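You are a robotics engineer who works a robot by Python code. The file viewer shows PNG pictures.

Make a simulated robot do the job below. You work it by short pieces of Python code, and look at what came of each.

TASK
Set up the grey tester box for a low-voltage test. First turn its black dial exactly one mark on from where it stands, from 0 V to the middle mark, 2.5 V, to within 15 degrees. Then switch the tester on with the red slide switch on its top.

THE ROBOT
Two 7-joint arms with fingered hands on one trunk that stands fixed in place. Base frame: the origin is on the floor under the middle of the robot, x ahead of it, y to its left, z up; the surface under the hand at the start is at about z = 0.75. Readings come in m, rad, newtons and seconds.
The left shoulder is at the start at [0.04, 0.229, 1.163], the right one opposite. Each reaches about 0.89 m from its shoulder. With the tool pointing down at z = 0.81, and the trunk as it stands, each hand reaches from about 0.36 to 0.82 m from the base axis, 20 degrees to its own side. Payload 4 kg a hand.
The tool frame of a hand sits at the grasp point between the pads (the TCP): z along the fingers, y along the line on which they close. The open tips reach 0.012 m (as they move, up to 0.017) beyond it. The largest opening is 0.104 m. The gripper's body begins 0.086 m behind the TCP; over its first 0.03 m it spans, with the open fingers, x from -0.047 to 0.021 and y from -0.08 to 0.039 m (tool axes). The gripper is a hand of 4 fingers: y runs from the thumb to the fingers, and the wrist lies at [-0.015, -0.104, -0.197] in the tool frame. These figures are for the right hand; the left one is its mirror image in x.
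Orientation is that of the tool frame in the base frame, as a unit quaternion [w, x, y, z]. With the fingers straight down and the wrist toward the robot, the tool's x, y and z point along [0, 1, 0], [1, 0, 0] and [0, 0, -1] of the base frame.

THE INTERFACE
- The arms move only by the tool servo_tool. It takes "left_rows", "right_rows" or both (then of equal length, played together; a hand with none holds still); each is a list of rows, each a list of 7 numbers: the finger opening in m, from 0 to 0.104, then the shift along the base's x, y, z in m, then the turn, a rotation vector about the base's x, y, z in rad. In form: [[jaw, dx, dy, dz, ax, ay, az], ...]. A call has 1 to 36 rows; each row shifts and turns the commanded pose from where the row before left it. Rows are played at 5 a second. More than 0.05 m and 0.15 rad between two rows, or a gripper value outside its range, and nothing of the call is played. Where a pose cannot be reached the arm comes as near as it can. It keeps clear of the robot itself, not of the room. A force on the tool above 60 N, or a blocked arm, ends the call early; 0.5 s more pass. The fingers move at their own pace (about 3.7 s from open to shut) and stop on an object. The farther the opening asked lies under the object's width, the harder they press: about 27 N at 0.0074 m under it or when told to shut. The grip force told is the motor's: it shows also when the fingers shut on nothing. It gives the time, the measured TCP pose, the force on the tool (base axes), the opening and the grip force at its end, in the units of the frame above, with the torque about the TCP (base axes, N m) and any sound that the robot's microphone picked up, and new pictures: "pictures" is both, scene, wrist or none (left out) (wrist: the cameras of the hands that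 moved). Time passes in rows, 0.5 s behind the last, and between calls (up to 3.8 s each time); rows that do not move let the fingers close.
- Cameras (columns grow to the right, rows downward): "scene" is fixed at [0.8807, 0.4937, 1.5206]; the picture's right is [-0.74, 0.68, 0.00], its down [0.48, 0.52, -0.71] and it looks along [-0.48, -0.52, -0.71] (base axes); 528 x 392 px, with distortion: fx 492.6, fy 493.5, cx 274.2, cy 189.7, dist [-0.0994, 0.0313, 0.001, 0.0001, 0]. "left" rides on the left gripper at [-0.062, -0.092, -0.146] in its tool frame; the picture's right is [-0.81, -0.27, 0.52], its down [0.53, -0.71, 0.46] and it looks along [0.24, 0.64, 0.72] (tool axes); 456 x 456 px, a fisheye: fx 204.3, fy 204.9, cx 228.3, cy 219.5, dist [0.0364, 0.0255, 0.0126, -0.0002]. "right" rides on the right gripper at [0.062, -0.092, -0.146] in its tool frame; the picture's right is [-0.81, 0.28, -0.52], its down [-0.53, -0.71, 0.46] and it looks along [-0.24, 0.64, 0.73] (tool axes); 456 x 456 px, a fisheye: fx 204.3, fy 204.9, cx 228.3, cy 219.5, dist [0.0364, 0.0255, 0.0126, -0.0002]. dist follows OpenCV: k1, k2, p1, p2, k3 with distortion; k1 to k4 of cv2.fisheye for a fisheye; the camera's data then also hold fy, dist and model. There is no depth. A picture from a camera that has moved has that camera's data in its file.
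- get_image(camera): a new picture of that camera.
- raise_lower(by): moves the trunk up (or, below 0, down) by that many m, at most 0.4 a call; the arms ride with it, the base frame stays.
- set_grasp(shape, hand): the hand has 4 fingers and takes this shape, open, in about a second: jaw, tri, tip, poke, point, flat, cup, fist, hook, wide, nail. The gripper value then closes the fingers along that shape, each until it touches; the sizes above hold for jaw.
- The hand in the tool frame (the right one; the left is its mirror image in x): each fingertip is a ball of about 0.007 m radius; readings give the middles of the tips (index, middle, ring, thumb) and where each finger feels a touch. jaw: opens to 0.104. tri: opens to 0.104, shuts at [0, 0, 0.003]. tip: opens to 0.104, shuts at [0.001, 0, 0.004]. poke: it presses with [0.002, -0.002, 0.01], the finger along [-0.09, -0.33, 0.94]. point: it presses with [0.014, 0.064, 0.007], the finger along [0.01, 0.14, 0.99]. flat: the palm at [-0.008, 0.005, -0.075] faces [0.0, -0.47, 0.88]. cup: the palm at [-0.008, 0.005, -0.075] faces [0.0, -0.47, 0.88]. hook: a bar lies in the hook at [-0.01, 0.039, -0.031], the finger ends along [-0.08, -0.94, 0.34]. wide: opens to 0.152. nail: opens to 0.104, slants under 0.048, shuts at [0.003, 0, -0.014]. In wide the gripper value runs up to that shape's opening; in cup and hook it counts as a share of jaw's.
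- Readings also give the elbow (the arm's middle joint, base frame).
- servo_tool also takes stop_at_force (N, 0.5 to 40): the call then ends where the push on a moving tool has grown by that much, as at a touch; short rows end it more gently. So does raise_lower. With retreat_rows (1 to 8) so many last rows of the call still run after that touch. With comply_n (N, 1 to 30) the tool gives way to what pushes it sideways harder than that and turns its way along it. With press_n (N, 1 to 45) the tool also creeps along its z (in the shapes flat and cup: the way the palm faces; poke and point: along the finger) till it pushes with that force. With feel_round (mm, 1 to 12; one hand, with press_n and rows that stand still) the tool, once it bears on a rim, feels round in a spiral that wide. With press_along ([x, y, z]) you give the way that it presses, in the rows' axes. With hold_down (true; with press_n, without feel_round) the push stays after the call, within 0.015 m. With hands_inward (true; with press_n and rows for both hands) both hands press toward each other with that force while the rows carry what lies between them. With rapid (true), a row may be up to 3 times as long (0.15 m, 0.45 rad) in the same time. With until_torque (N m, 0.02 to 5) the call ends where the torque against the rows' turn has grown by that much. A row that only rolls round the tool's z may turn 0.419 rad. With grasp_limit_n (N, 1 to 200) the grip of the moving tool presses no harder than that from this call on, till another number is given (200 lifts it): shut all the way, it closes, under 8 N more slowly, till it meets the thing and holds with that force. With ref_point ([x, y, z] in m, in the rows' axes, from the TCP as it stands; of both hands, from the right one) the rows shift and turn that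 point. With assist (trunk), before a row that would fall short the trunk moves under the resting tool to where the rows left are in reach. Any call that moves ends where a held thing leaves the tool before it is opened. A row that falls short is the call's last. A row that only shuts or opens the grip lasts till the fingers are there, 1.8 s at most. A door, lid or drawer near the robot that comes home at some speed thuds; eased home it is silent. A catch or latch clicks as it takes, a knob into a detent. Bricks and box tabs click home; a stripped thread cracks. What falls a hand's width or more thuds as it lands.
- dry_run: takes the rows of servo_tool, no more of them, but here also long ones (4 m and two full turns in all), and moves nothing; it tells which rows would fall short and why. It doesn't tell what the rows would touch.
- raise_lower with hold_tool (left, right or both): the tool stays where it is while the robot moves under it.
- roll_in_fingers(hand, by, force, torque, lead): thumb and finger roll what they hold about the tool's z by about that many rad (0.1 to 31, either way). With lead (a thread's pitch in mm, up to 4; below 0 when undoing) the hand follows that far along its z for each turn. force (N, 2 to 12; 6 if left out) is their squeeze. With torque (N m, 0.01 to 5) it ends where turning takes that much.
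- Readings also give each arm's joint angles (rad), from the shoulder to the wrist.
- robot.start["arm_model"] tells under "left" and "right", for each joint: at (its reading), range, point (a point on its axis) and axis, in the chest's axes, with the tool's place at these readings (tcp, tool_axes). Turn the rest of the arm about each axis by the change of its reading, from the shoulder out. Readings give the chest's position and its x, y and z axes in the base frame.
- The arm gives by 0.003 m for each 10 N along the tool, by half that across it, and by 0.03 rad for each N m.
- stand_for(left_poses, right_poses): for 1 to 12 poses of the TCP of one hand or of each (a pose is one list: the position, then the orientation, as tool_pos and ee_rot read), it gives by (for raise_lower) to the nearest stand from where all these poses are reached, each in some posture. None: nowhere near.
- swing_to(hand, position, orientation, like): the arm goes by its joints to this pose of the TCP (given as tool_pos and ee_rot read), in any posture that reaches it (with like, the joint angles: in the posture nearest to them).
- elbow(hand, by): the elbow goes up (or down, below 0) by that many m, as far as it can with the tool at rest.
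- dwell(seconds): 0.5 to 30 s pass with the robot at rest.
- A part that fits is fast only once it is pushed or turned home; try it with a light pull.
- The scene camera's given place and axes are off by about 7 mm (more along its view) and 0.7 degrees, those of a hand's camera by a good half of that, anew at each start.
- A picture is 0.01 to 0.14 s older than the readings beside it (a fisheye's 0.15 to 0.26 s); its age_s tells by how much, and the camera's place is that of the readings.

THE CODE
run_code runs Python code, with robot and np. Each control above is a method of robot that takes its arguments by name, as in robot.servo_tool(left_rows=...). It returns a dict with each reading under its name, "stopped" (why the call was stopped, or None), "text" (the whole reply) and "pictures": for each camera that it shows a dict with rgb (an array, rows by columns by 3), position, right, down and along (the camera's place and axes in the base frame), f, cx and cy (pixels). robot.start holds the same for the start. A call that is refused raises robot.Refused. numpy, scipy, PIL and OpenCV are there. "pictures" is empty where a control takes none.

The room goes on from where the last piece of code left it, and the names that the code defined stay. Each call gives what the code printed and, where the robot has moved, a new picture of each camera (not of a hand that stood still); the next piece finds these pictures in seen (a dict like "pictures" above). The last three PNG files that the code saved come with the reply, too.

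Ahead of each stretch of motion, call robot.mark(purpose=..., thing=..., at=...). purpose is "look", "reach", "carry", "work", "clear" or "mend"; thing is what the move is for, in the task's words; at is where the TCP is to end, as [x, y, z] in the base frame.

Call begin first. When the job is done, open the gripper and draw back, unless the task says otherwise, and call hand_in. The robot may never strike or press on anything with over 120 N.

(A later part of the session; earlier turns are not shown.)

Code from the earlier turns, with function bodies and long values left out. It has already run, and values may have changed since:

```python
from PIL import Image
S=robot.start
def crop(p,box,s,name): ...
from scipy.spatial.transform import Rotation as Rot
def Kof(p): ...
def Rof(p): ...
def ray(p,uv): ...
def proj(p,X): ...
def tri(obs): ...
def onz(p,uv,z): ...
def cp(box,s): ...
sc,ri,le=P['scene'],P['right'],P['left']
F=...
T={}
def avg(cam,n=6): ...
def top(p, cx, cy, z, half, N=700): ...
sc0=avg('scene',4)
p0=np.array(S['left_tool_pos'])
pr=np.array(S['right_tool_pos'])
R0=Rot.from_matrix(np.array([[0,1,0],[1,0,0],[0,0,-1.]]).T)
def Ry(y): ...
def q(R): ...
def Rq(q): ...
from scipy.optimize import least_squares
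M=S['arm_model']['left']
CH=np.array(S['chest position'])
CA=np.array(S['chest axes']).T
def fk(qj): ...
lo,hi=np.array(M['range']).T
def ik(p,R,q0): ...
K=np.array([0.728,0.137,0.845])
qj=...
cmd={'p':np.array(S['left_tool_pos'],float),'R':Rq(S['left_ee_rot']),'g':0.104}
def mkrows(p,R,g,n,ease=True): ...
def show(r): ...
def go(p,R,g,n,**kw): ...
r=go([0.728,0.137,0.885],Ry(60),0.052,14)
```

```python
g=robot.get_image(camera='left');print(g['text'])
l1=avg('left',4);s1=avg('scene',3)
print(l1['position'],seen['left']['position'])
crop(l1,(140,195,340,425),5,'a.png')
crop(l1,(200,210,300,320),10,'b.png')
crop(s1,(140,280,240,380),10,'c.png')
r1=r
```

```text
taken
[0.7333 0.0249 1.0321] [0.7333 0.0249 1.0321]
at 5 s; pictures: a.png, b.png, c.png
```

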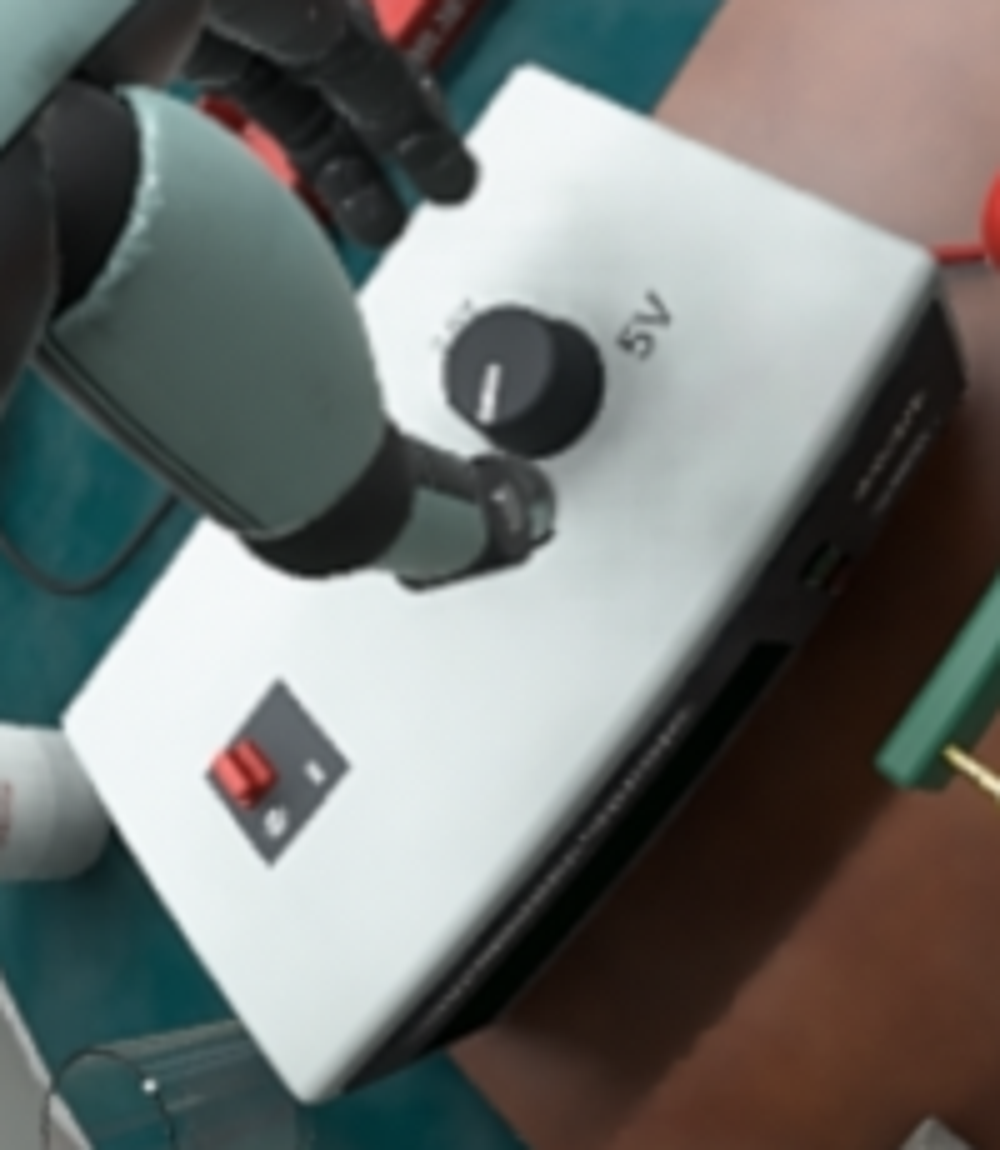

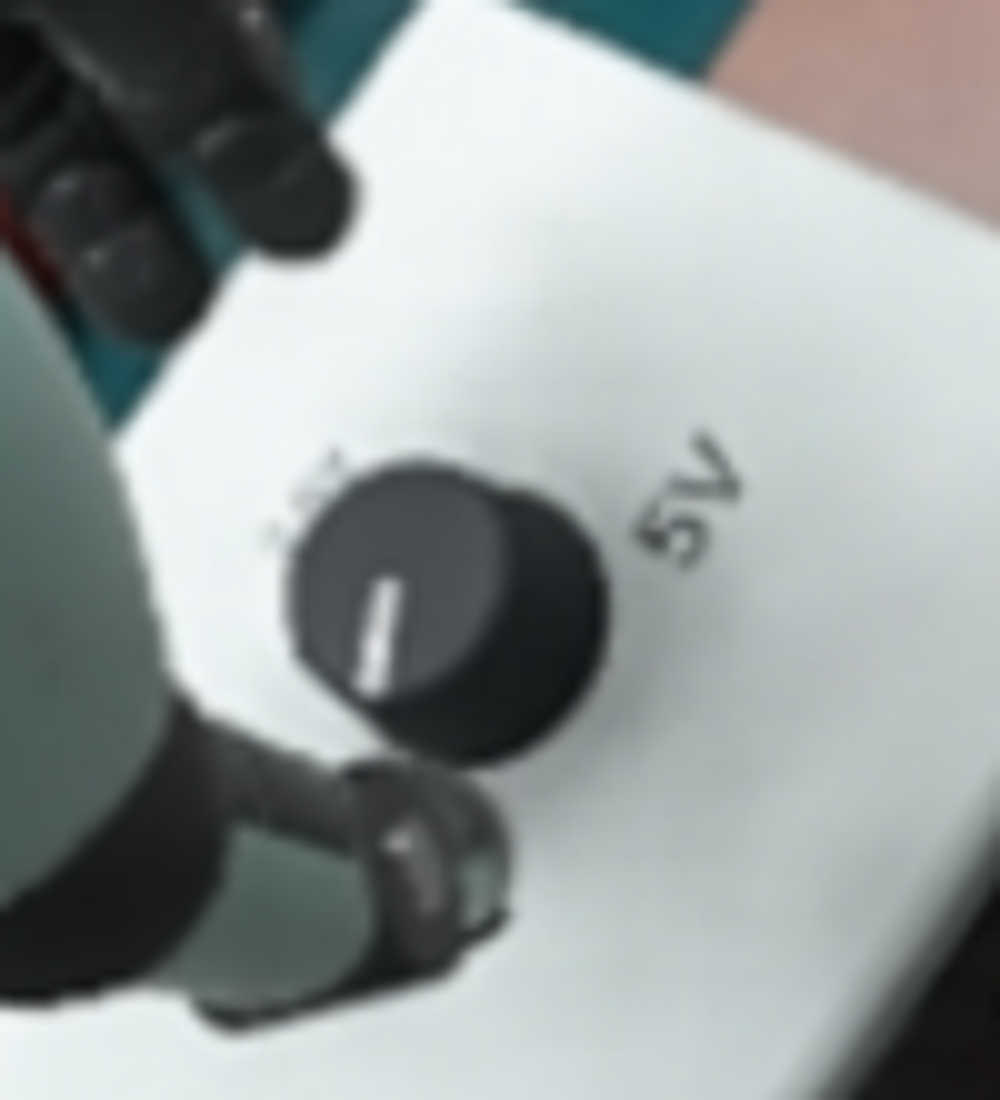

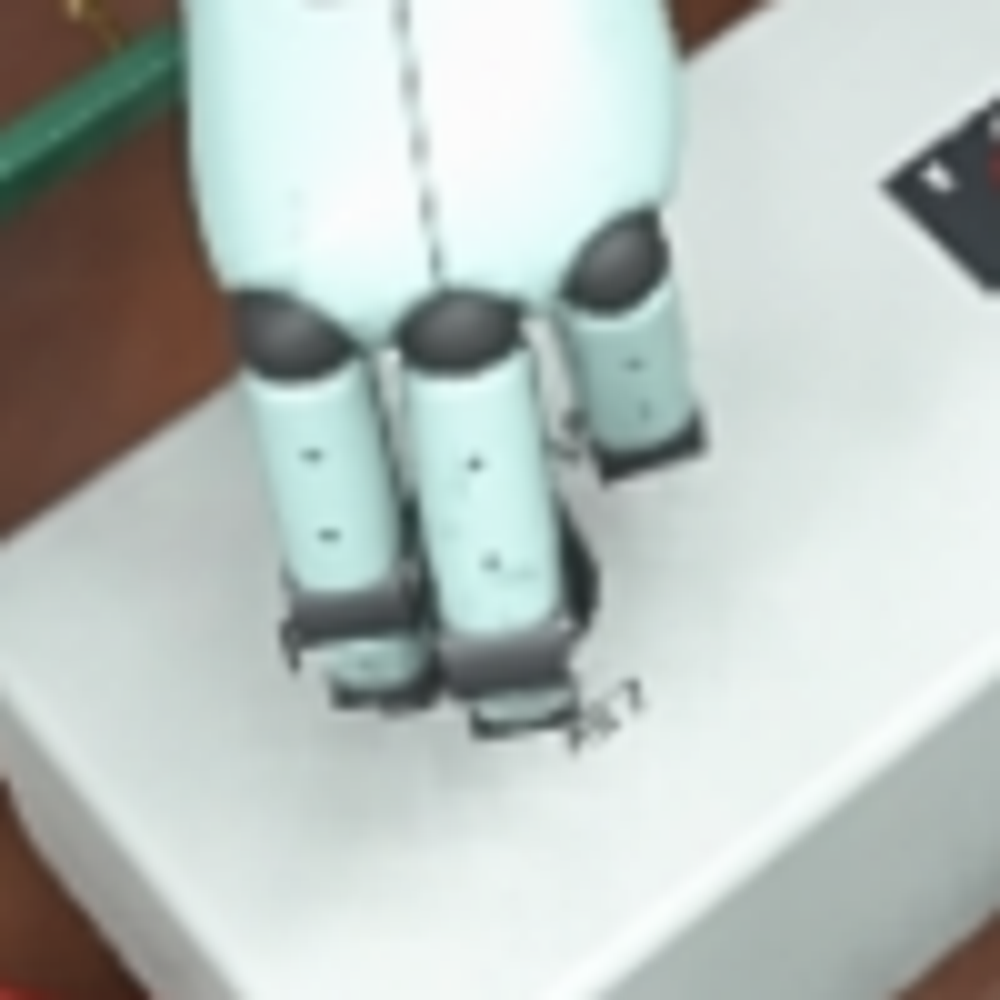

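```python
d5=cp((140,195),5);d10=cp((200,210),10);s3=cp((0,0),3)
for p,n in ((sc,'scene'),(ri,'right'),(le,'left'),(l1,'left')): p['name']=n
F['c_near_right'].append((l1,d5(305,1103)));F['c_near_left'].append((l1,d5(60,720)))
F['c_far_right'].append((l1,d5(935,252)));F['c_far_left'].append((l1,d5(522,62)))
F['knobtop'].append((l1,d10(398,578)))
F['p1'].append((l1,d5(272,868)));F['p2'].append((l1,d5(204,775)));F['p3'].append((l1,d5(280,677)));F['p4'].append((l1,d5(353,767)))
F['5V'].append((l1,d10(692,503)));F['2.5V'].append((l1,d10(308,503)))
def tips(r): return np.array(r['left_tool_pos'])+Rq(r['left_ee_rot']).apply(np.array(r['left_fingertips']))
t1=tips(r1);tr=np.array(S['right_tool_pos'])+Rq(S['right_ee_rot']).apply(np.array(S['right_fingertips']))
known=[(l1,d10(297,203),t1[0],0.8),(l1,d10(150,285),t1[1],0.8),(sc,s3(448,200),tr[3],1.0),(sc,s3(247,292),tr[0],1.0)]
for p,uv,X,_ in known: print(proj(p,X)[0]-uv)
def adj(p,x):
    o=dict(p);R=Rof(p);o['position']=p['position']+R@x[:3];R=R@Rot.from_rotvec(x[3:]).as_matrix()
    o['right'],o['down'],o['along']=R.T;return o
def BA():
    names=[k for k in F if k not in('red','greenend','redball')];ci={'scene':0,'left':1,'right':2}
    sig=np.r_[[.005,.005,.008],[.008]*3,[.003]*3,[.005]*3,[.003]*3,[.005]*3]
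    def f(x):
        C=x[:18].reshape(3,6);X=x[18:].reshape(-1,3);res=[x[:18]/sig]
        for k,Xk in zip(names,X):
            for p,uv in F[k]: res.append((proj(adj(p,C[ci[p['name']]]),Xk)[0]-uv)/(0.9 if k[:2]=='c_' else 0.4))
        for p,uv,Xk,s in known: res.append((proj(adj(p,C[ci[p['name']]]),Xk)[0]-uv)/s)
        return np.concatenate(res)
    o=least_squares(f,np.r_[np.zeros(18),np.concatenate([tri(F[k])[0] for k in names])],x_scale=0.003)
    sd=np.sqrt(np.diag(np.linalg.inv(o.jac.T@o.jac)))
    print('cost',o.cost,len(o.fun));print(o.x[:18].reshape(3,6))
    for k,X,s in zip(names,o.x[18:].reshape(-1,3),sd[18:].reshape(-1,3)): T[k]=X;print(k,X,s)
    return dict(zip(ci,o.x[:18].reshape(3,6)))
C=BA()
la=adj(l1,C['left'])
k=T['knobtop']
Image.fromarray(np.hstack([top(la,k[0],k[1],T['5V'][2],0.05),top(la,k[0],k[1],k[2],0.05)])).save('a.png')
```

```text
[-0.0009 -2.2471]
[ 1.3118 -2.0147]
[ 2.1173 -2.485 ]
[ 3.604  -2.1161]
cost 8.815948017471158 116
[[ 0.0007 -0.0018  0.0048  0.0052  0.0039 -0.0035]
 [ 0.0013 -0.0013  0.0042  0.0022 -0.0048 -0.0044]
 [-0.0003 -0.0011 -0.002   0.0033 -0.0028  0.0005]]
c_near_right [0.5716 0.0817 0.8394] [0.0013 0.0013 0.0017]
c_near_left [0.5717 0.1983 0.8399] [0.0012 0.0015 0.0017]
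c_far_right [0.7875 0.0831 0.8398] [0.0009 0.0012 0.0023]
c_far_left [0.7867 0.1979 0.8397] [0.0014 0.0023 0.003 ]
knobtop [0.724  0.1394 0.8595] [0.0006 0.0011 0.0014]
p1 [0.6029 0.1221 0.841 ] [0.0009 0.0011 0.0012]
p2 [0.6031 0.15   0.8419] [0.0009 0.0012 0.0012]
p3 [0.6349 0.1502 0.8413] [0.0008 0.0012 0.0013]
p4 [0.6347 0.1222 0.8408] [0.0008 0.0011 0.0013]
0V [0.6998 0.1265 0.8412] [0.0008 0.0012 0.0016]
2.5V [0.7235 0.167  0.8419] [0.0006 0.0012 0.0015]
5V [0.747  0.1269 0.8414] [0.0006 0.0011 0.0016]
at 5 s; pictures: a.png
```

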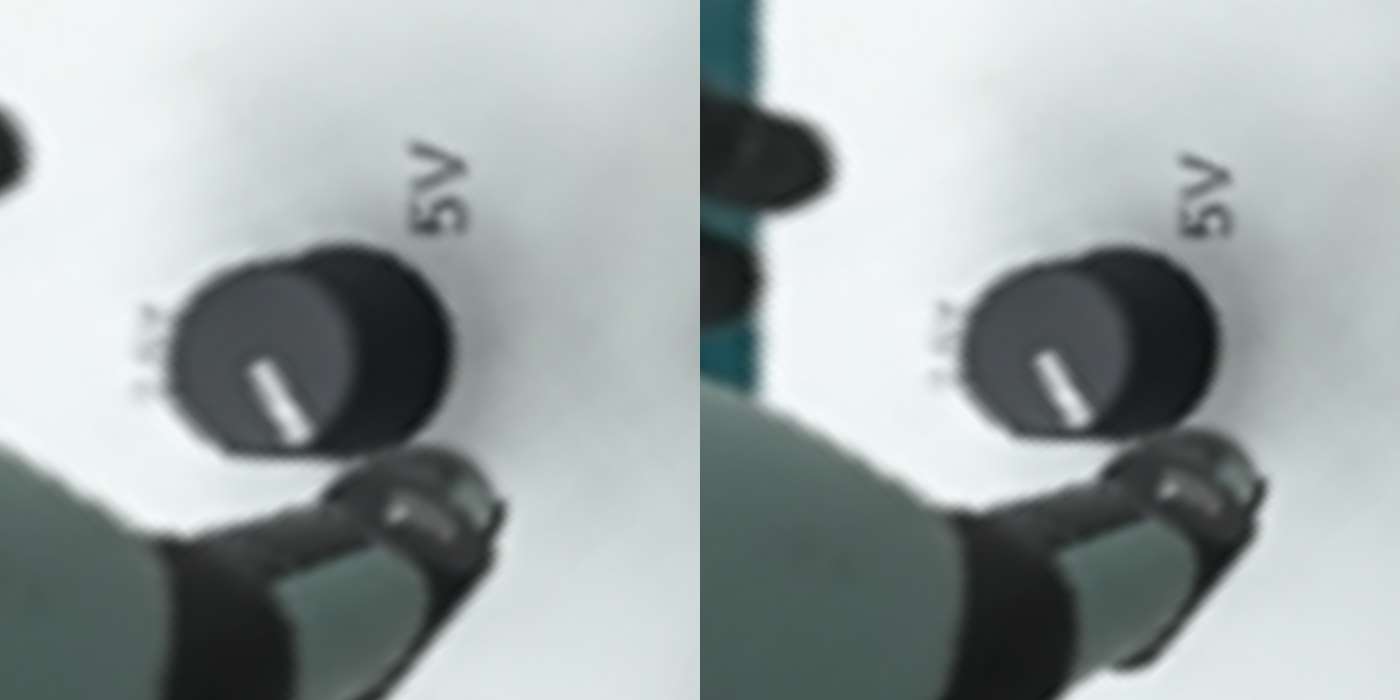

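```python
cmd['p']=np.array(r1['left_tool_pos'])
K=np.array([0.7239,0.1395,0.854])
robot.mark(purpose='reach',thing='black dial',at=K.tolist())
r=go(K,Ry(60),0.040,6,stop_at_force=5)
r2=r;l2=avg('left',4);l2['name']='left'
crop(l2,(190,190,290,300),10,'a.png')
crop(l2,(130,180,340,425),5,'b.png')
print(proj(adj(l2,C['left']),T['knobtop']))
```

```text
stopped None
t: 6.7
left_tool_pos: [0.7259, 0.1394, 0.8549]
left_ee_rot: [-0.003, 0.258, 0.966, 0.001]
left_contact_force: [0.0, 0.0, -0.3]
left_wrist_torque: [-0.03, -0.01, 0.0]
left_finger_gap: 0.0397
left_grasp_force: 0.0
left_shape: tri
left_fingertips: [[-0.0089, 0.0263, 0.0038], [0.0075, 0.0267, 0.0039], [0.0253, -0.0068, -0.0553], [0.0001, -0.0264, 0.0023]]
left_joint angles: [1.276, 0.047, -1.19, 0.726, 0.454, -1.634, 1.646]
left_elbow: [0.3744, 0.2185, 1.0719]
left joints allow a turn about the tool's z of: [2.094, 0.0]
trunk travel left (down, up): [-0.368, 0.139]
chest position: [0.0154, 0.0006, 1.161]
chest axes: [[0.9999, 0.0, -0.0139], [0.0, 1.0, 0.0], [0.0139, 0.0, 0.9999]]
rot vs down (deg) [ 0.3395  0.1698 60.0927]
[[224.1182 260.6861]]
at 7 s; pictures: scene, left, a.png, b.png
```

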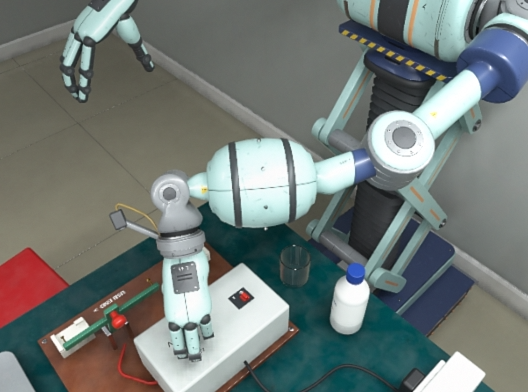

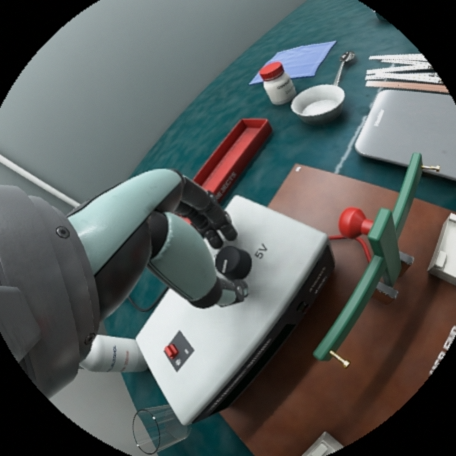

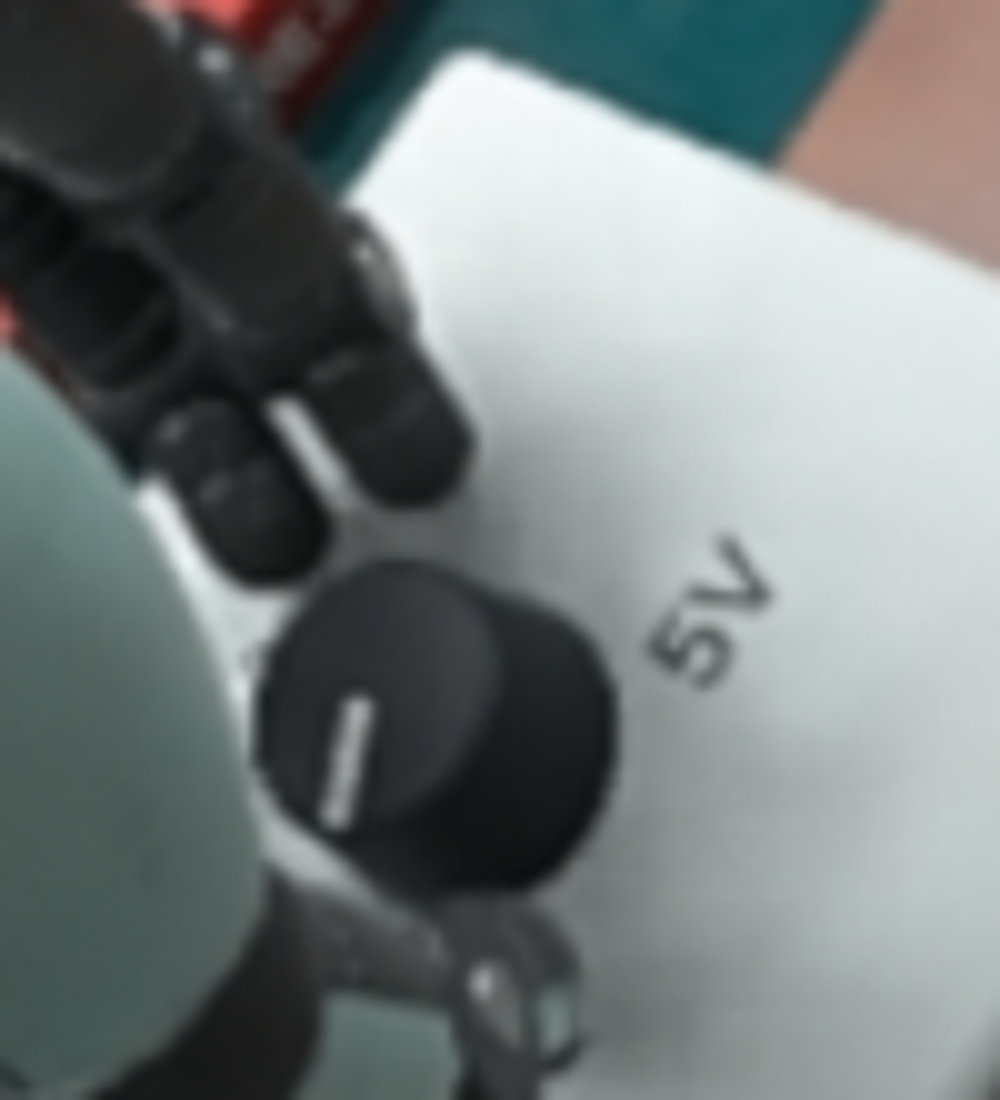

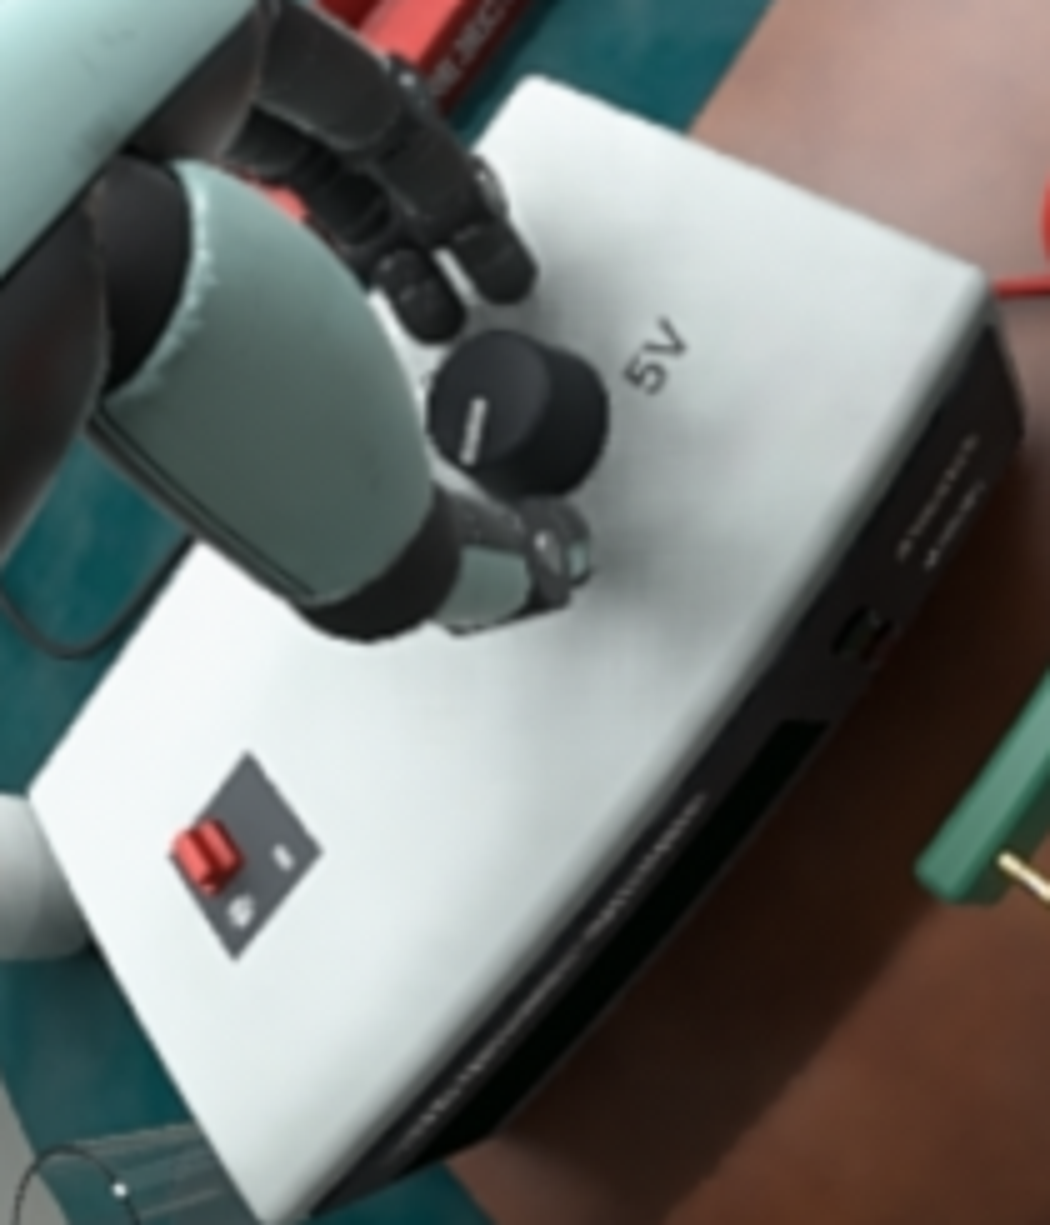

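```python
e10=cp((190,190),10);e5=cp((130,180),5)
F['c_near_left'].append((l2,e5(27,795)));F['c_far_right'].append((l2,e5(982,270)));F['c_far_left'].append((l2,e5(531,72)))
F['knobtop'].append((l2,e10(378,697)))
F['p1'].append((l2,e5(235,962)));F['p2'].append((l2,e5(165,856)));F['p3'].append((l2,e5(247,750)));F['p4'].append((l2,e5(325,852)))
F['5V'].append((l2,e10(716,612)))
t2=tips(r2)
known+=[(l2,e10(412,447),t2[0],0.8),(l2,e10(268,527),t2[1],0.8)]
for k in F:
    for p,uv in F[k]:
        if p is l2: print(k,proj(adj(p,C['left']),T[k])[0]-uv)
for r_,l_ in ((S,le),(r1,l1),(r2,l2)):
    R=Rq(r_['left_ee_rot']);print(R.inv().apply(l_['position']-np.array(r_['left_tool_pos'])),R.inv().apply(l_['along']))
views=[le,ri,l1,l2]
def BA():
    names=[k for k in F if k not in('red','greenend','redball')];ci={'scene':0,'left':1,'right':2}
    nv=len(views);vi={id(v):i for i,v in enumerate(views)}
    sig=np.r_[[.005,.005,.008],[.008]*3,[.003]*3,[.005]*3,[.003]*3,[.005]*3,([.0007]*3+[.003]*3)*nv];n=len(sig)
    def cam(p,x):
        Cc=x[:n].reshape(-1,6);d=Cc[ci[p['name']]]
        return adj(p,d+Cc[3+vi[id(p)]]) if id(p) in vi else adj(p,d)
    def f(x):
        X=x[n:].reshape(-1,3);res=[x[:n]/sig];cams={id(p):cam(p,x) for p in views+[sc]}
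        for k,Xk in zip(names,X):
            for p,uv in F[k]: res.append((proj(cams[id(p)],Xk)[0]-uv)/(0.9 if k[:2]=='c_' else 0.4))
        for p,uv,Xk,s in known: res.append((proj(adj(p,x[:18].reshape(3,6)[ci[p['name']]]),Xk)[0]-uv)/s)
        return np.concatenate(res)
    o=least_squares(f,np.r_[np.zeros(n),np.concatenate([tri(F[k])[0] for k in names])],x_scale=0.003)
    sd=np.sqrt(np.diag(np.linalg.inv(o.jac.T@o.jac)))
    print('cost',o.cost,len(o.fun));print(o.x[:n].reshape(-1,6))
    for k,X,s in zip(names,o.x[n:].reshape(-1,3),sd[n:].reshape(-1,3)): T[k]=X;print(k,X,s)
    return dict(zip(ci,o.x[:18].reshape(3,6))),[cam(p,o.x) for p in views]
C,V=BA()
print('dial as seen from the present reading',onz(adj(l2,C['left']),e10(378,697),T['knobtop'][2]))
```

```text
c_near_left [-1.5875  1.3259]
c_far_right [-1.288   0.8248]
c_far_left [-3.0398  1.4846]
knobtop [-3.2318  1.4361]
p1 [-1.6168  2.0358]
p2 [-1.1876  2.1556]
p3 [-1.668  2.051]
p4 [-2.2807  2.0446]
5V [-2.7182  1.4763]
[-0.0626 -0.0928 -0.1475] [0.2438 0.6469 0.7226]
[-0.0617 -0.0922 -0.1485] [0.2429 0.6434 0.726 ]
[-0.0618 -0.0923 -0.1467] [0.2436 0.6455 0.724 ]
cost 14.092287723431813 162
[[ 0.0007 -0.0014  0.0032  0.0046  0.0039 -0.0016]
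 [ 0.0009 -0.0013  0.0039  0.0016 -0.0023 -0.0047]
 [ 0.     -0.001  -0.0014  0.0015 -0.0017  0.0015]
 [-0.0002 -0.0001  0.0001  0.0001 -0.0021 -0.0005]
 [ 0.     -0.0001 -0.0001  0.0005 -0.0006  0.0006]
 [ 0.0007 -0.0002  0.0003  0.0017  0.0028  0.0017]
 [-0.0006  0.0005 -0.0003 -0.0022 -0.002  -0.0028]]
c_near_right [0.5722 0.0817 0.8386] [0.0013 0.0014 0.0019]
c_near_left [0.5724 0.1984 0.8386] [0.0012 0.0016 0.0018]
c_far_right [0.7884 0.0828 0.8386] [0.001  0.0013 0.0024]
c_far_left [0.7888 0.1982 0.8375] [0.0014 0.0025 0.0029]
knobtop [0.7251 0.1391 0.858 ] [0.0007 0.0013 0.0016]
p1 [0.6036 0.1221 0.8401] [0.001  0.0013 0.0015]
p2 [0.6039 0.1502 0.8411] [0.001  0.0013 0.0015]
p3 [0.6358 0.1503 0.8403] [0.0009 0.0013 0.0015]
p4 [0.6355 0.1222 0.8396] [0.0009 0.0013 0.0015]
0V [0.7008 0.1264 0.8401] [0.0009 0.0013 0.0019]
2.5V [0.7246 0.1669 0.8406] [0.0008 0.0014 0.0017]
5V [0.7481 0.1265 0.84  ] [0.0008 0.0013 0.0018]
dial as seen from the present reading [0.7264 0.1385 0.858 ]
at 7 s; pictures: none, as the robot has not moved
```

```python
robot.mark(purpose='reach',thing='black dial',at=[0.7255,0.1387,0.853])
rows=[[0.03,-0.0004,-0.0007,-0.002,0,0,0],[0.0,0,0,0,0,0,0],[0.0,0,0,0,0,0,0]]
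r=robot.servo_tool(left_rows=rows,grasp_limit_n=12);show(r);r3=r
l3=avg('left',3);l3['name']='left'
crop(l3,(190,190,290,300),8,'a.png')
```

```text
stopped None
t: 8.9
left_tool_pos: [0.7254, 0.1402, 0.8546]
left_ee_rot: [-0.003, 0.258, 0.966, 0.001]
left_contact_force: [3.3, -0.6, -0.2]
left_mean force: [1.32, 0.42, -0.12]
left_wrist_torque: [-0.05, 0.0, 0.02]
left_finger_gap: 0.0211
left_grasp_force: 12.2
left_shape: tri
left_fingertips: [[-0.0088, 0.017, 0.0036], [0.0097, 0.0183, 0.0046], [0.0237, -0.0047, -0.0665], [-0.0002, -0.0189, 0.0023]]
left_touch: [[-0.0053, 0.0125, 0.0052], [0.0072, 0.0137, 0.0046], -, [0.0004, -0.0141, 0.0041]]
left_joint angles: [1.274, 0.045, -1.192, 0.723, 0.452, -1.628, 1.648]
left_elbow: [0.3753, 0.2127, 1.0719]
left joints allow a turn about the tool's z of: [2.094, 0.0]
trunk travel left (down, up): [-0.368, 0.139]
chest position: [0.0157, 0.0007, 1.161]
chest axes: [[0.9999, 0.0, -0.0142], [0.0, 1.0, 0.0], [0.0142, 0.0, 0.9999]]
rot vs down (deg) [ 0.3395  0.1698 60.0927]
at 9 s; pictures: scene, left, a.png
```

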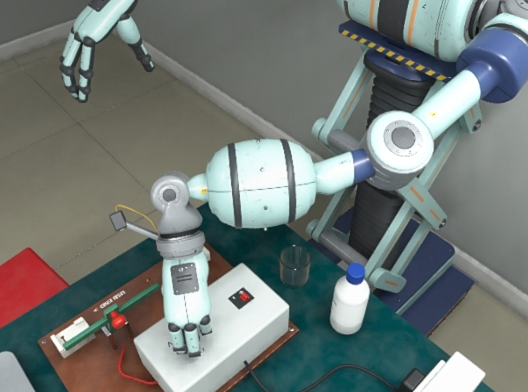

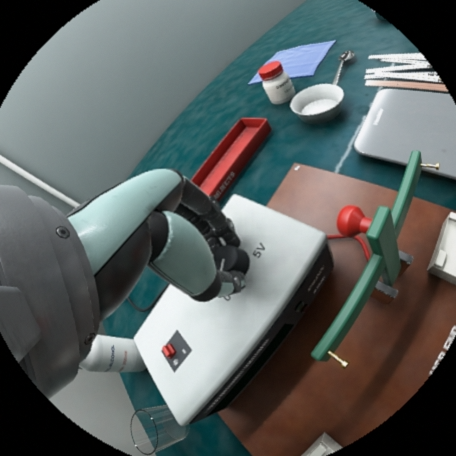

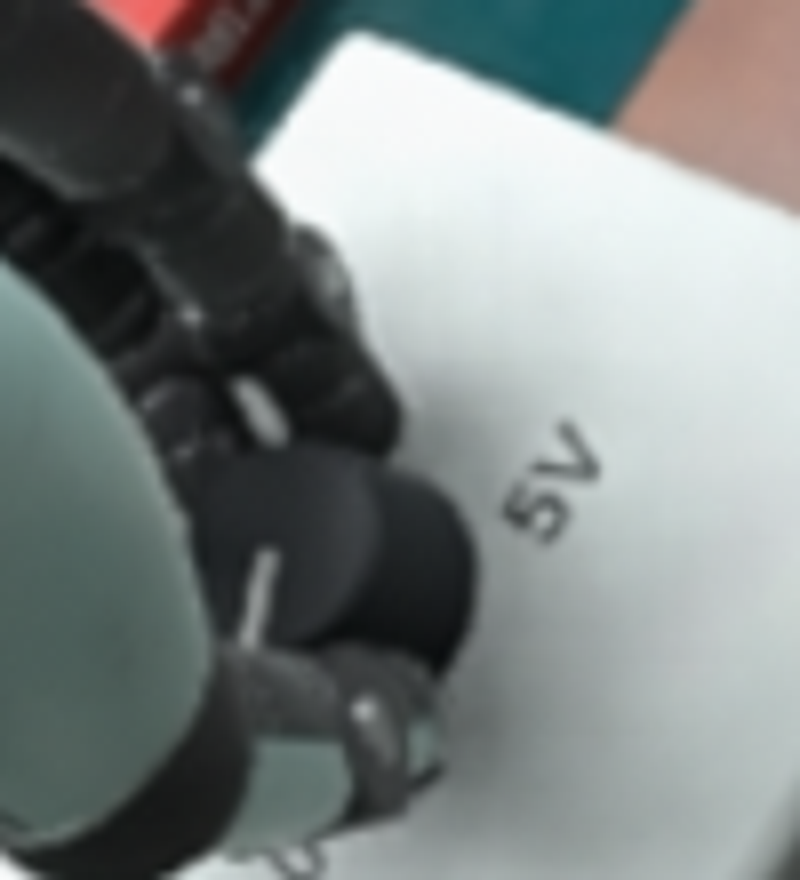

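```python
rows=mkrows(cmd['p'],Ry(-60),0.0,22)
d=robot.dry_run(left_rows=rows);print(d['text'])
if 'every row' in d['text']:
    robot.mark(purpose='work',thing='black dial',at=[0.7255,0.1395,0.854])
    r=go(cmd['p'],Ry(-60),0.0,22,until_torque=0.6);r4=r
    l4=avg('left',4);l4['name']='left';s4=avg('scene',3)
    crop(l4,(180,190,290,310),8,'a.png')
    k=T['knobtop']
    Image.fromarray(np.hstack([top(adj(l4,C['left']),k[0],k[1],k[2],0.05),top(adj(s4,C['scene']),k[0],k[1],k[2],0.05)])).save('b.png')
```

```text
every row is in reach
left fingertips at the last pose, as now bent (base frame): [[0.726, 0.12, 0.849], [0.742, 0.128, 0.849], [0.744, 0.156, 0.919], [0.715, 0.156, 0.85]]
stopped None
t: 13.5
left_tool_pos: [0.725, 0.1403, 0.8535]
left_ee_rot: [0.002, 0.967, 0.256, -0.004]
left_contact_force: [-1.7, -0.1, 0.6]
left_wrist_torque: [0.0, 0.0, 0.01]
left_finger_gap: 0.0213
left_grasp_force: 12.8
left_shape: tri
left_fingertips: [[-0.0081, 0.0176, 0.0045], [0.0097, 0.0183, 0.0046], [0.0245, -0.004, -0.0665], [-0.0002, -0.0189, 0.0023]]
left_touch: [[-0.0053, 0.0124, 0.0047], [0.0068, 0.0125, 0.0049], -, [0.0003, -0.0141, 0.0037]]
left_joint angles: [1.236, 0.307, -1.025, 0.707, 1.506, -1.127, -0.855]
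left_elbow: [0.3611, 0.3075, 1.0669]
left joints allow a turn about the tool's z of: [0.0, -2.094]
trunk travel left (down, up): [-0.368, 0.139]
chest position: [0.0173, -0.0005, 1.1628]
chest axes: [[0.9999, 0.0, -0.0139], [0.0, 1.0, 0.0002], [0.0139, -0.0002, 0.9999]]
rot vs down (deg) [ -0.5092   0.1697 -60.3434]
at 14 s; pictures: scene, left, a.png, b.png
```

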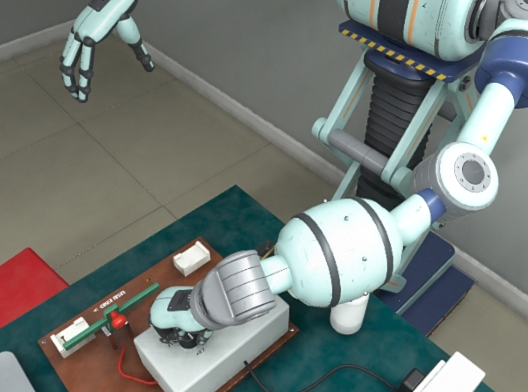

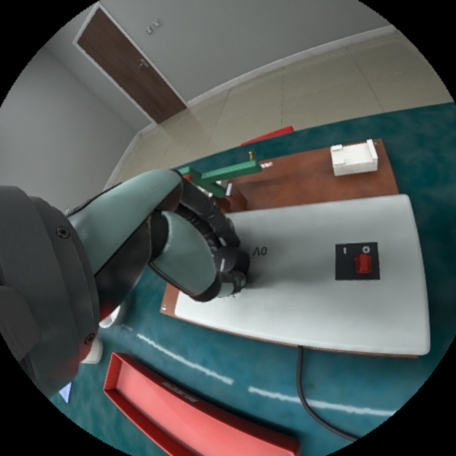

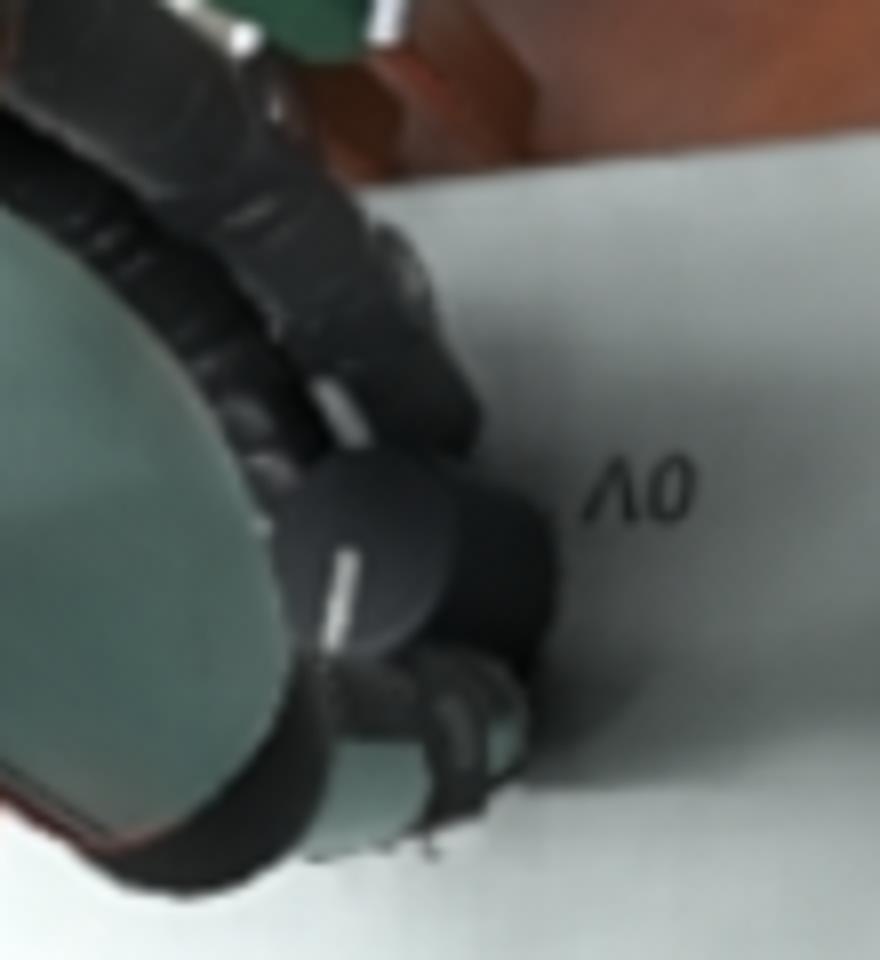

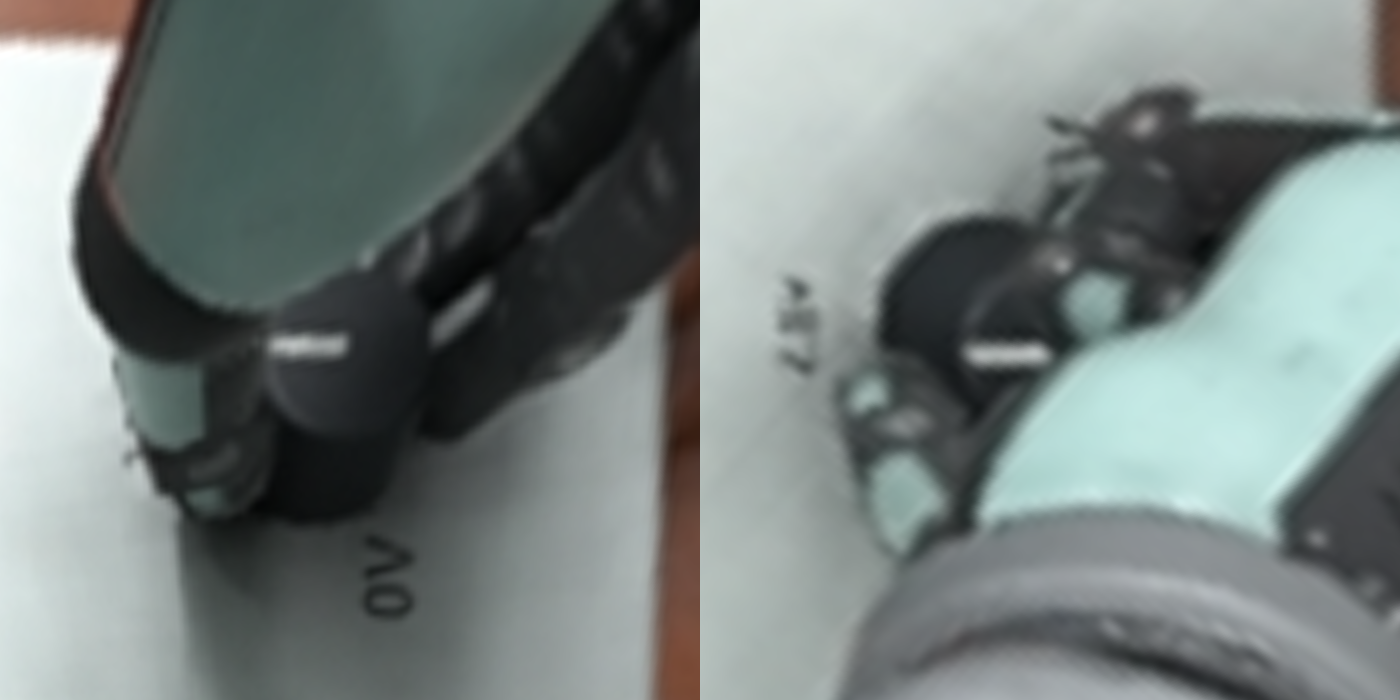

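```python
crop(l4,(325,232,390,292),15,'a.png')
crop(l2,(155,322,205,380),15,'b.png')
crop(sc0,(222,280,262,316),22,'c.png')
```

```text
at 14 s; pictures: a.png, b.png, c.png
```

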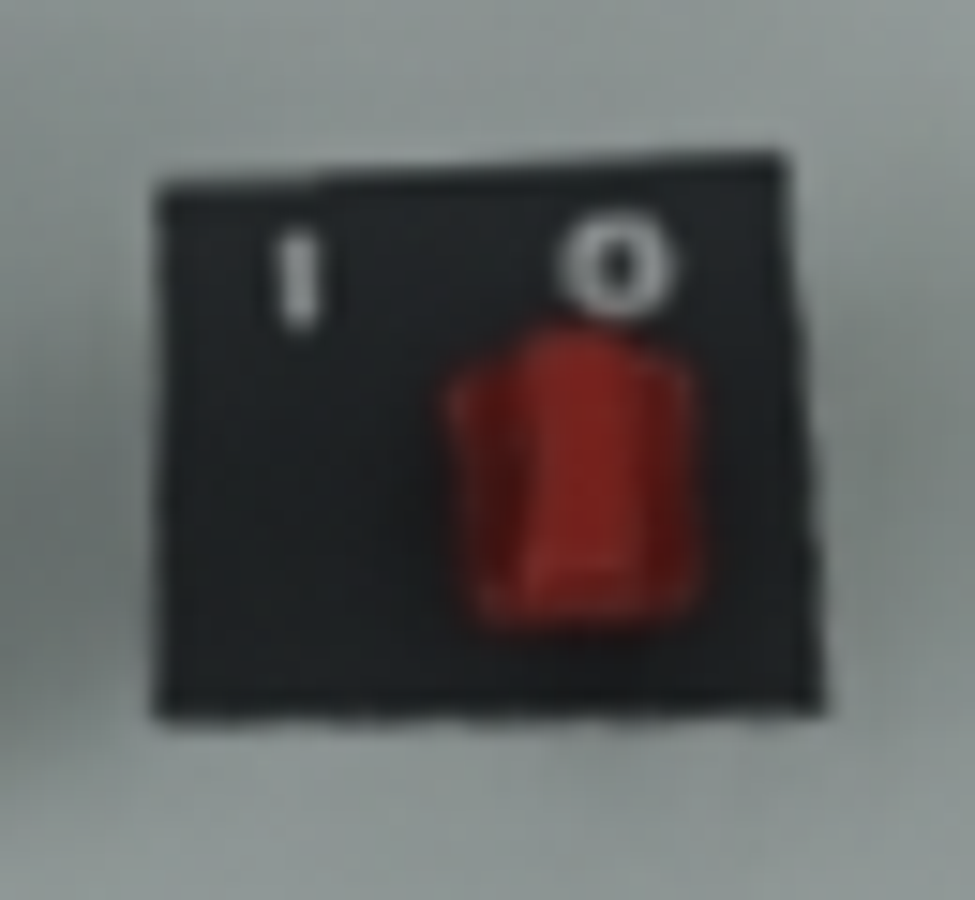

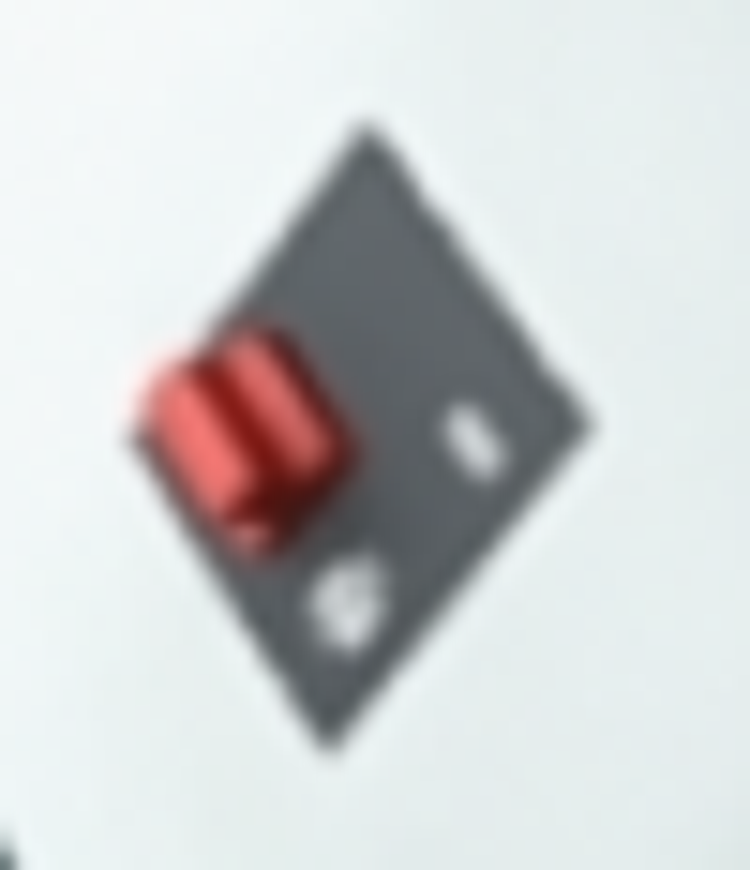

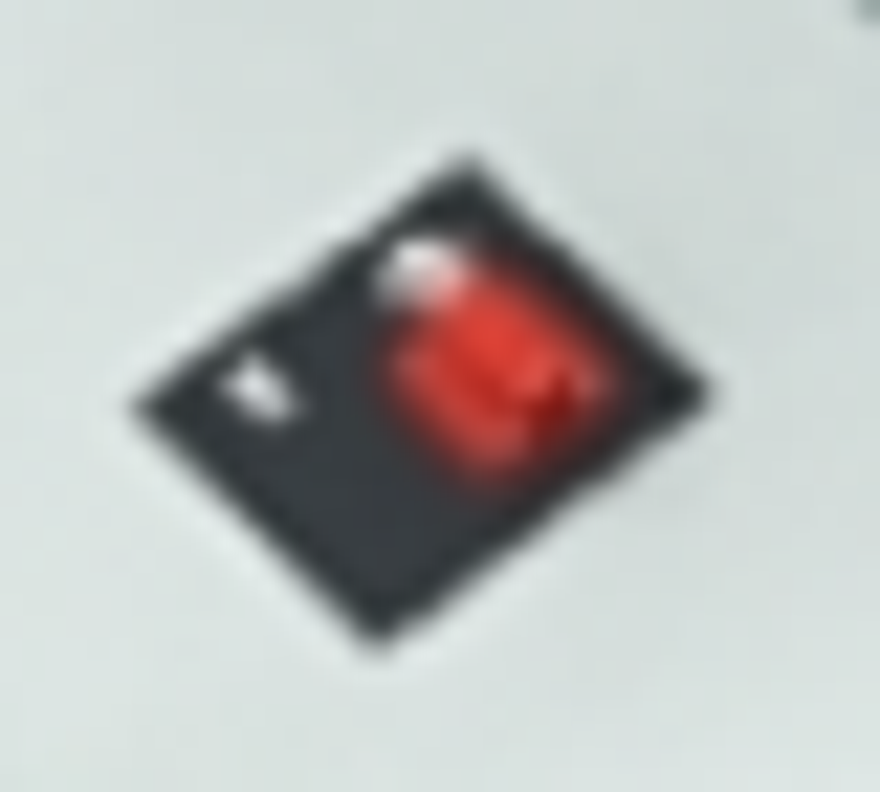

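```python
f15=cp((325,232),15);g15=cp((155,322),15);h22=cp((222,280),22);f8=cp((180,190),8)
F['p1'].append((l4,f15(790,150)));F['p2'].append((l4,f15(830,718)));F['p3'].append((l4,f15(152,722)));F['p4'].append((l4,f15(155,183)))
F['0V'].append((l4,f8(640,490)));F['knobtop'].append((l4,f8(365,552)))
F['ridge']=[(l4,f15(580,447)),(l2,g15(198,438)),(sc,h22(505,330))]
F['I']=[(l4,f15(299,279)),(l2,g15(473,441)),(sc,h22(258,388))]
F['O']=[(l4,f15(617,266)),(l2,g15(349,603))]
F['sb']=[(l4,f15(452,385)),(l2,g15(322,470)),(sc,h22(392,355))]
views.append(l4)
C,V=BA()
```

```text
cost 43.0689807004573 202
[[ 0.0004 -0.0012  0.002   0.0032  0.0047  0.0014]
 [ 0.001  -0.002   0.0048 -0.001  -0.003  -0.0084]
 [ 0.0004 -0.0012 -0.0014  0.0017 -0.0014  0.0015]
 [-0.0002  0.0001  0.0001  0.0004 -0.0017  0.0013]
 [ 0.     -0.0001 -0.0001  0.0006 -0.0005  0.0006]
 [ 0.001  -0.0003  0.0005  0.0031  0.0044  0.0032]
 [-0.0003  0.0005  0.0002 -0.0006 -0.0001 -0.001 ]
 [-0.0003 -0.0008 -0.0005 -0.0019 -0.0034 -0.0064]]
c_near_right [0.5729 0.082  0.8373] [0.0012 0.001  0.0017]
c_near_left [0.5731 0.1989 0.8371] [0.0011 0.0011 0.0016]
c_far_right [0.7893 0.0832 0.8382] [0.0009 0.0008 0.0019]
c_far_left [0.7897 0.1988 0.8364] [0.0013 0.0022 0.0026]
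knobtop [0.7258 0.1392 0.8572] [0.0006 0.0006 0.0011]
p1 [0.604  0.1227 0.8386] [0.0007 0.0007 0.0011]
p2 [0.6043 0.1512 0.8393] [0.0007 0.0007 0.0011]
p3 [0.6369 0.1507 0.8392] [0.0006 0.0007 0.0011]
p4 [0.6367 0.1223 0.8389] [0.0007 0.0007 0.0011]
0V [0.7018 0.1261 0.8398] [0.0007 0.0007 0.0013]
2.5V [0.7255 0.1673 0.8397] [0.0007 0.0008 0.0013]
5V [0.7491 0.1268 0.8394] [0.0006 0.0007 0.0013]
ridge [0.6162 0.1403 0.8475] [0.0007 0.0007 0.0012]
I [0.6294 0.1283 0.8401] [0.0007 0.0007 0.0012]
O [0.6132 0.1285 0.8394] [0.0007 0.0007 0.0012]
sb [0.6214 0.1348 0.8429] [0.0007 0.0007 0.0012]
at 14 s; pictures: none, as the robot has not moved
```

```python
cmd['p']=np.array([0.7256,0.1397,0.8533])
robot.mark(purpose='clear',thing='black dial',at=[0.7256,0.1397,0.882])
rows=[[0.042,0,0,0,0,0,0]]+mkrows([0.7256,0.1397,0.882],cmd['R'],0.042,3)
r=robot.servo_tool(left_rows=rows);cmd['p']=np.array([0.7256,0.1397,0.882]);show(r)
if r['stopped'] is None:
    robot.mark(purpose='reach',thing='red slide switch',at=[0.600,0.1405,0.852])
    r=go([0.600,0.1415,0.878],Ry(0),0.042,10)
    r=robot.set_grasp(shape='poke',hand='left');show(r);r5=r
    l5=avg('left',4);l5['name']='left';s5=avg('scene',3)
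    crop(l5,(170,150,320,320),6,'a.png')
    k=T['knobtop']
    Image.fromarray(np.hstack([top(adj(l5,C['left']),k[0],k[1],k[2],0.05),top(adj(s5,C['scene']),k[0],k[1],k[2],0.05)])).save('b.png')
    print(tips(r5))
```

```text
stopped None
t: 15.8
left_tool_pos: [0.7238, 0.1397, 0.881]
left_ee_rot: [0.002, 0.966, 0.257, -0.003]
left_contact_force: [0.2, 0.5, -0.5]
left_wrist_torque: [-0.01, -0.04, -0.01]
left_finger_gap: 0.041
left_grasp_force: 0.0
left_shape: tri
left_fingertips: [[-0.0095, 0.0279, 0.0044], [0.0088, 0.0286, 0.0043], [0.025, -0.0062, -0.0559], [0.0002, -0.0296, 0.0025]]
left_joint angles: [1.267, 0.326, -1.018, 0.754, 1.496, -1.168, -0.803]
left_elbow: [0.3617, 0.3132, 1.0794]
left joints allow a turn about the tool's z of: [0.0, -2.094]
trunk travel left (down, up): [-0.368, 0.139]
chest position: [0.0173, -0.0004, 1.1628]
chest axes: [[0.9999, 0.0, -0.0139], [0.0, 1.0, 0.0001], [0.0139, -0.0001, 0.9999]]
rot vs down (deg) [ -0.4246   0.0849 -60.2034]
stopped None
t: 18.2
left_tool_pos: [0.5983, 0.1421, 0.8798]
left_ee_rot: [0.001, 0.706, 0.708, 0.002]
left_contact_force: [-0.9, -0.1, 0.1]
left_wrist_torque: [0.01, -0.02, 0.01]
left_finger_gap: 0.041
left_grasp_force: 0.1
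left_shape: tri
left_fingertips: [[-0.0095, 0.0279, 0.0044], [0.0088, 0.0286, 0.0043], [0.025, -0.0062, -0.0559], [0.0002, -0.0296, 0.0025]]
left_joint angles: [1.115, 0.66, -1.208, 1.827, 0.658, -1.405, 1.08]
left_elbow: [0.3046, 0.4191, 1.0454]
left joints allow a turn about the tool's z of: [2.618, -2.443]
trunk travel left (down, up): [-0.368, 0.139]
chest position: [0.0158, -0.0002, 1.1613]
chest axes: [[0.9999, 0.0, -0.0137], [0.0, 1.0, 0.0001], [0.0137, -0.0001, 0.9999]]
rot vs down (deg) [ 0.081  -0.2431  0.1621]
stopped None
t: 19.8
left_tool_pos: [0.5983, 0.1421, 0.8798]
left_ee_rot: [-0.001, 0.707, 0.707, 0.002]
left_contact_force: [-0.9, 0.2, -0.1]
left_wrist_torque: [-0.03, 0.0, 0.0]
left_finger_gap: 0.0
left_grasp_force: 0.0
left_shape: poke
left_fingertips: [[-0.0015, 0.0056, 0.0038], [0.0088, -0.0034, -0.0463], [0.0256, -0.0073, -0.0534], [-0.012, 0.0004, -0.0375]]
left_joint angles: [1.115, 0.66, -1.208, 1.826, 0.66, -1.405, 1.077]
left_elbow: [0.3046, 0.4191, 1.0454]
trunk travel left (down, up): [-0.368, 0.139]
chest position: [0.0157, -0.0001, 1.1613]
chest axes: [[0.9999, 0.0, -0.0137], [0.0, 1.0, 0.0], [0.0137, 0.0, 0.9999]]
rot vs down (deg) [ 0.2431 -0.081   0.    ]
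[[0.6039 0.1406 0.876 ]
 [0.5948 0.1507 0.9261]
 [0.5909 0.1675 0.9333]
 [0.5986 0.1299 0.9172]]
at 20 s; pictures: scene, left, a.png, b.png
```

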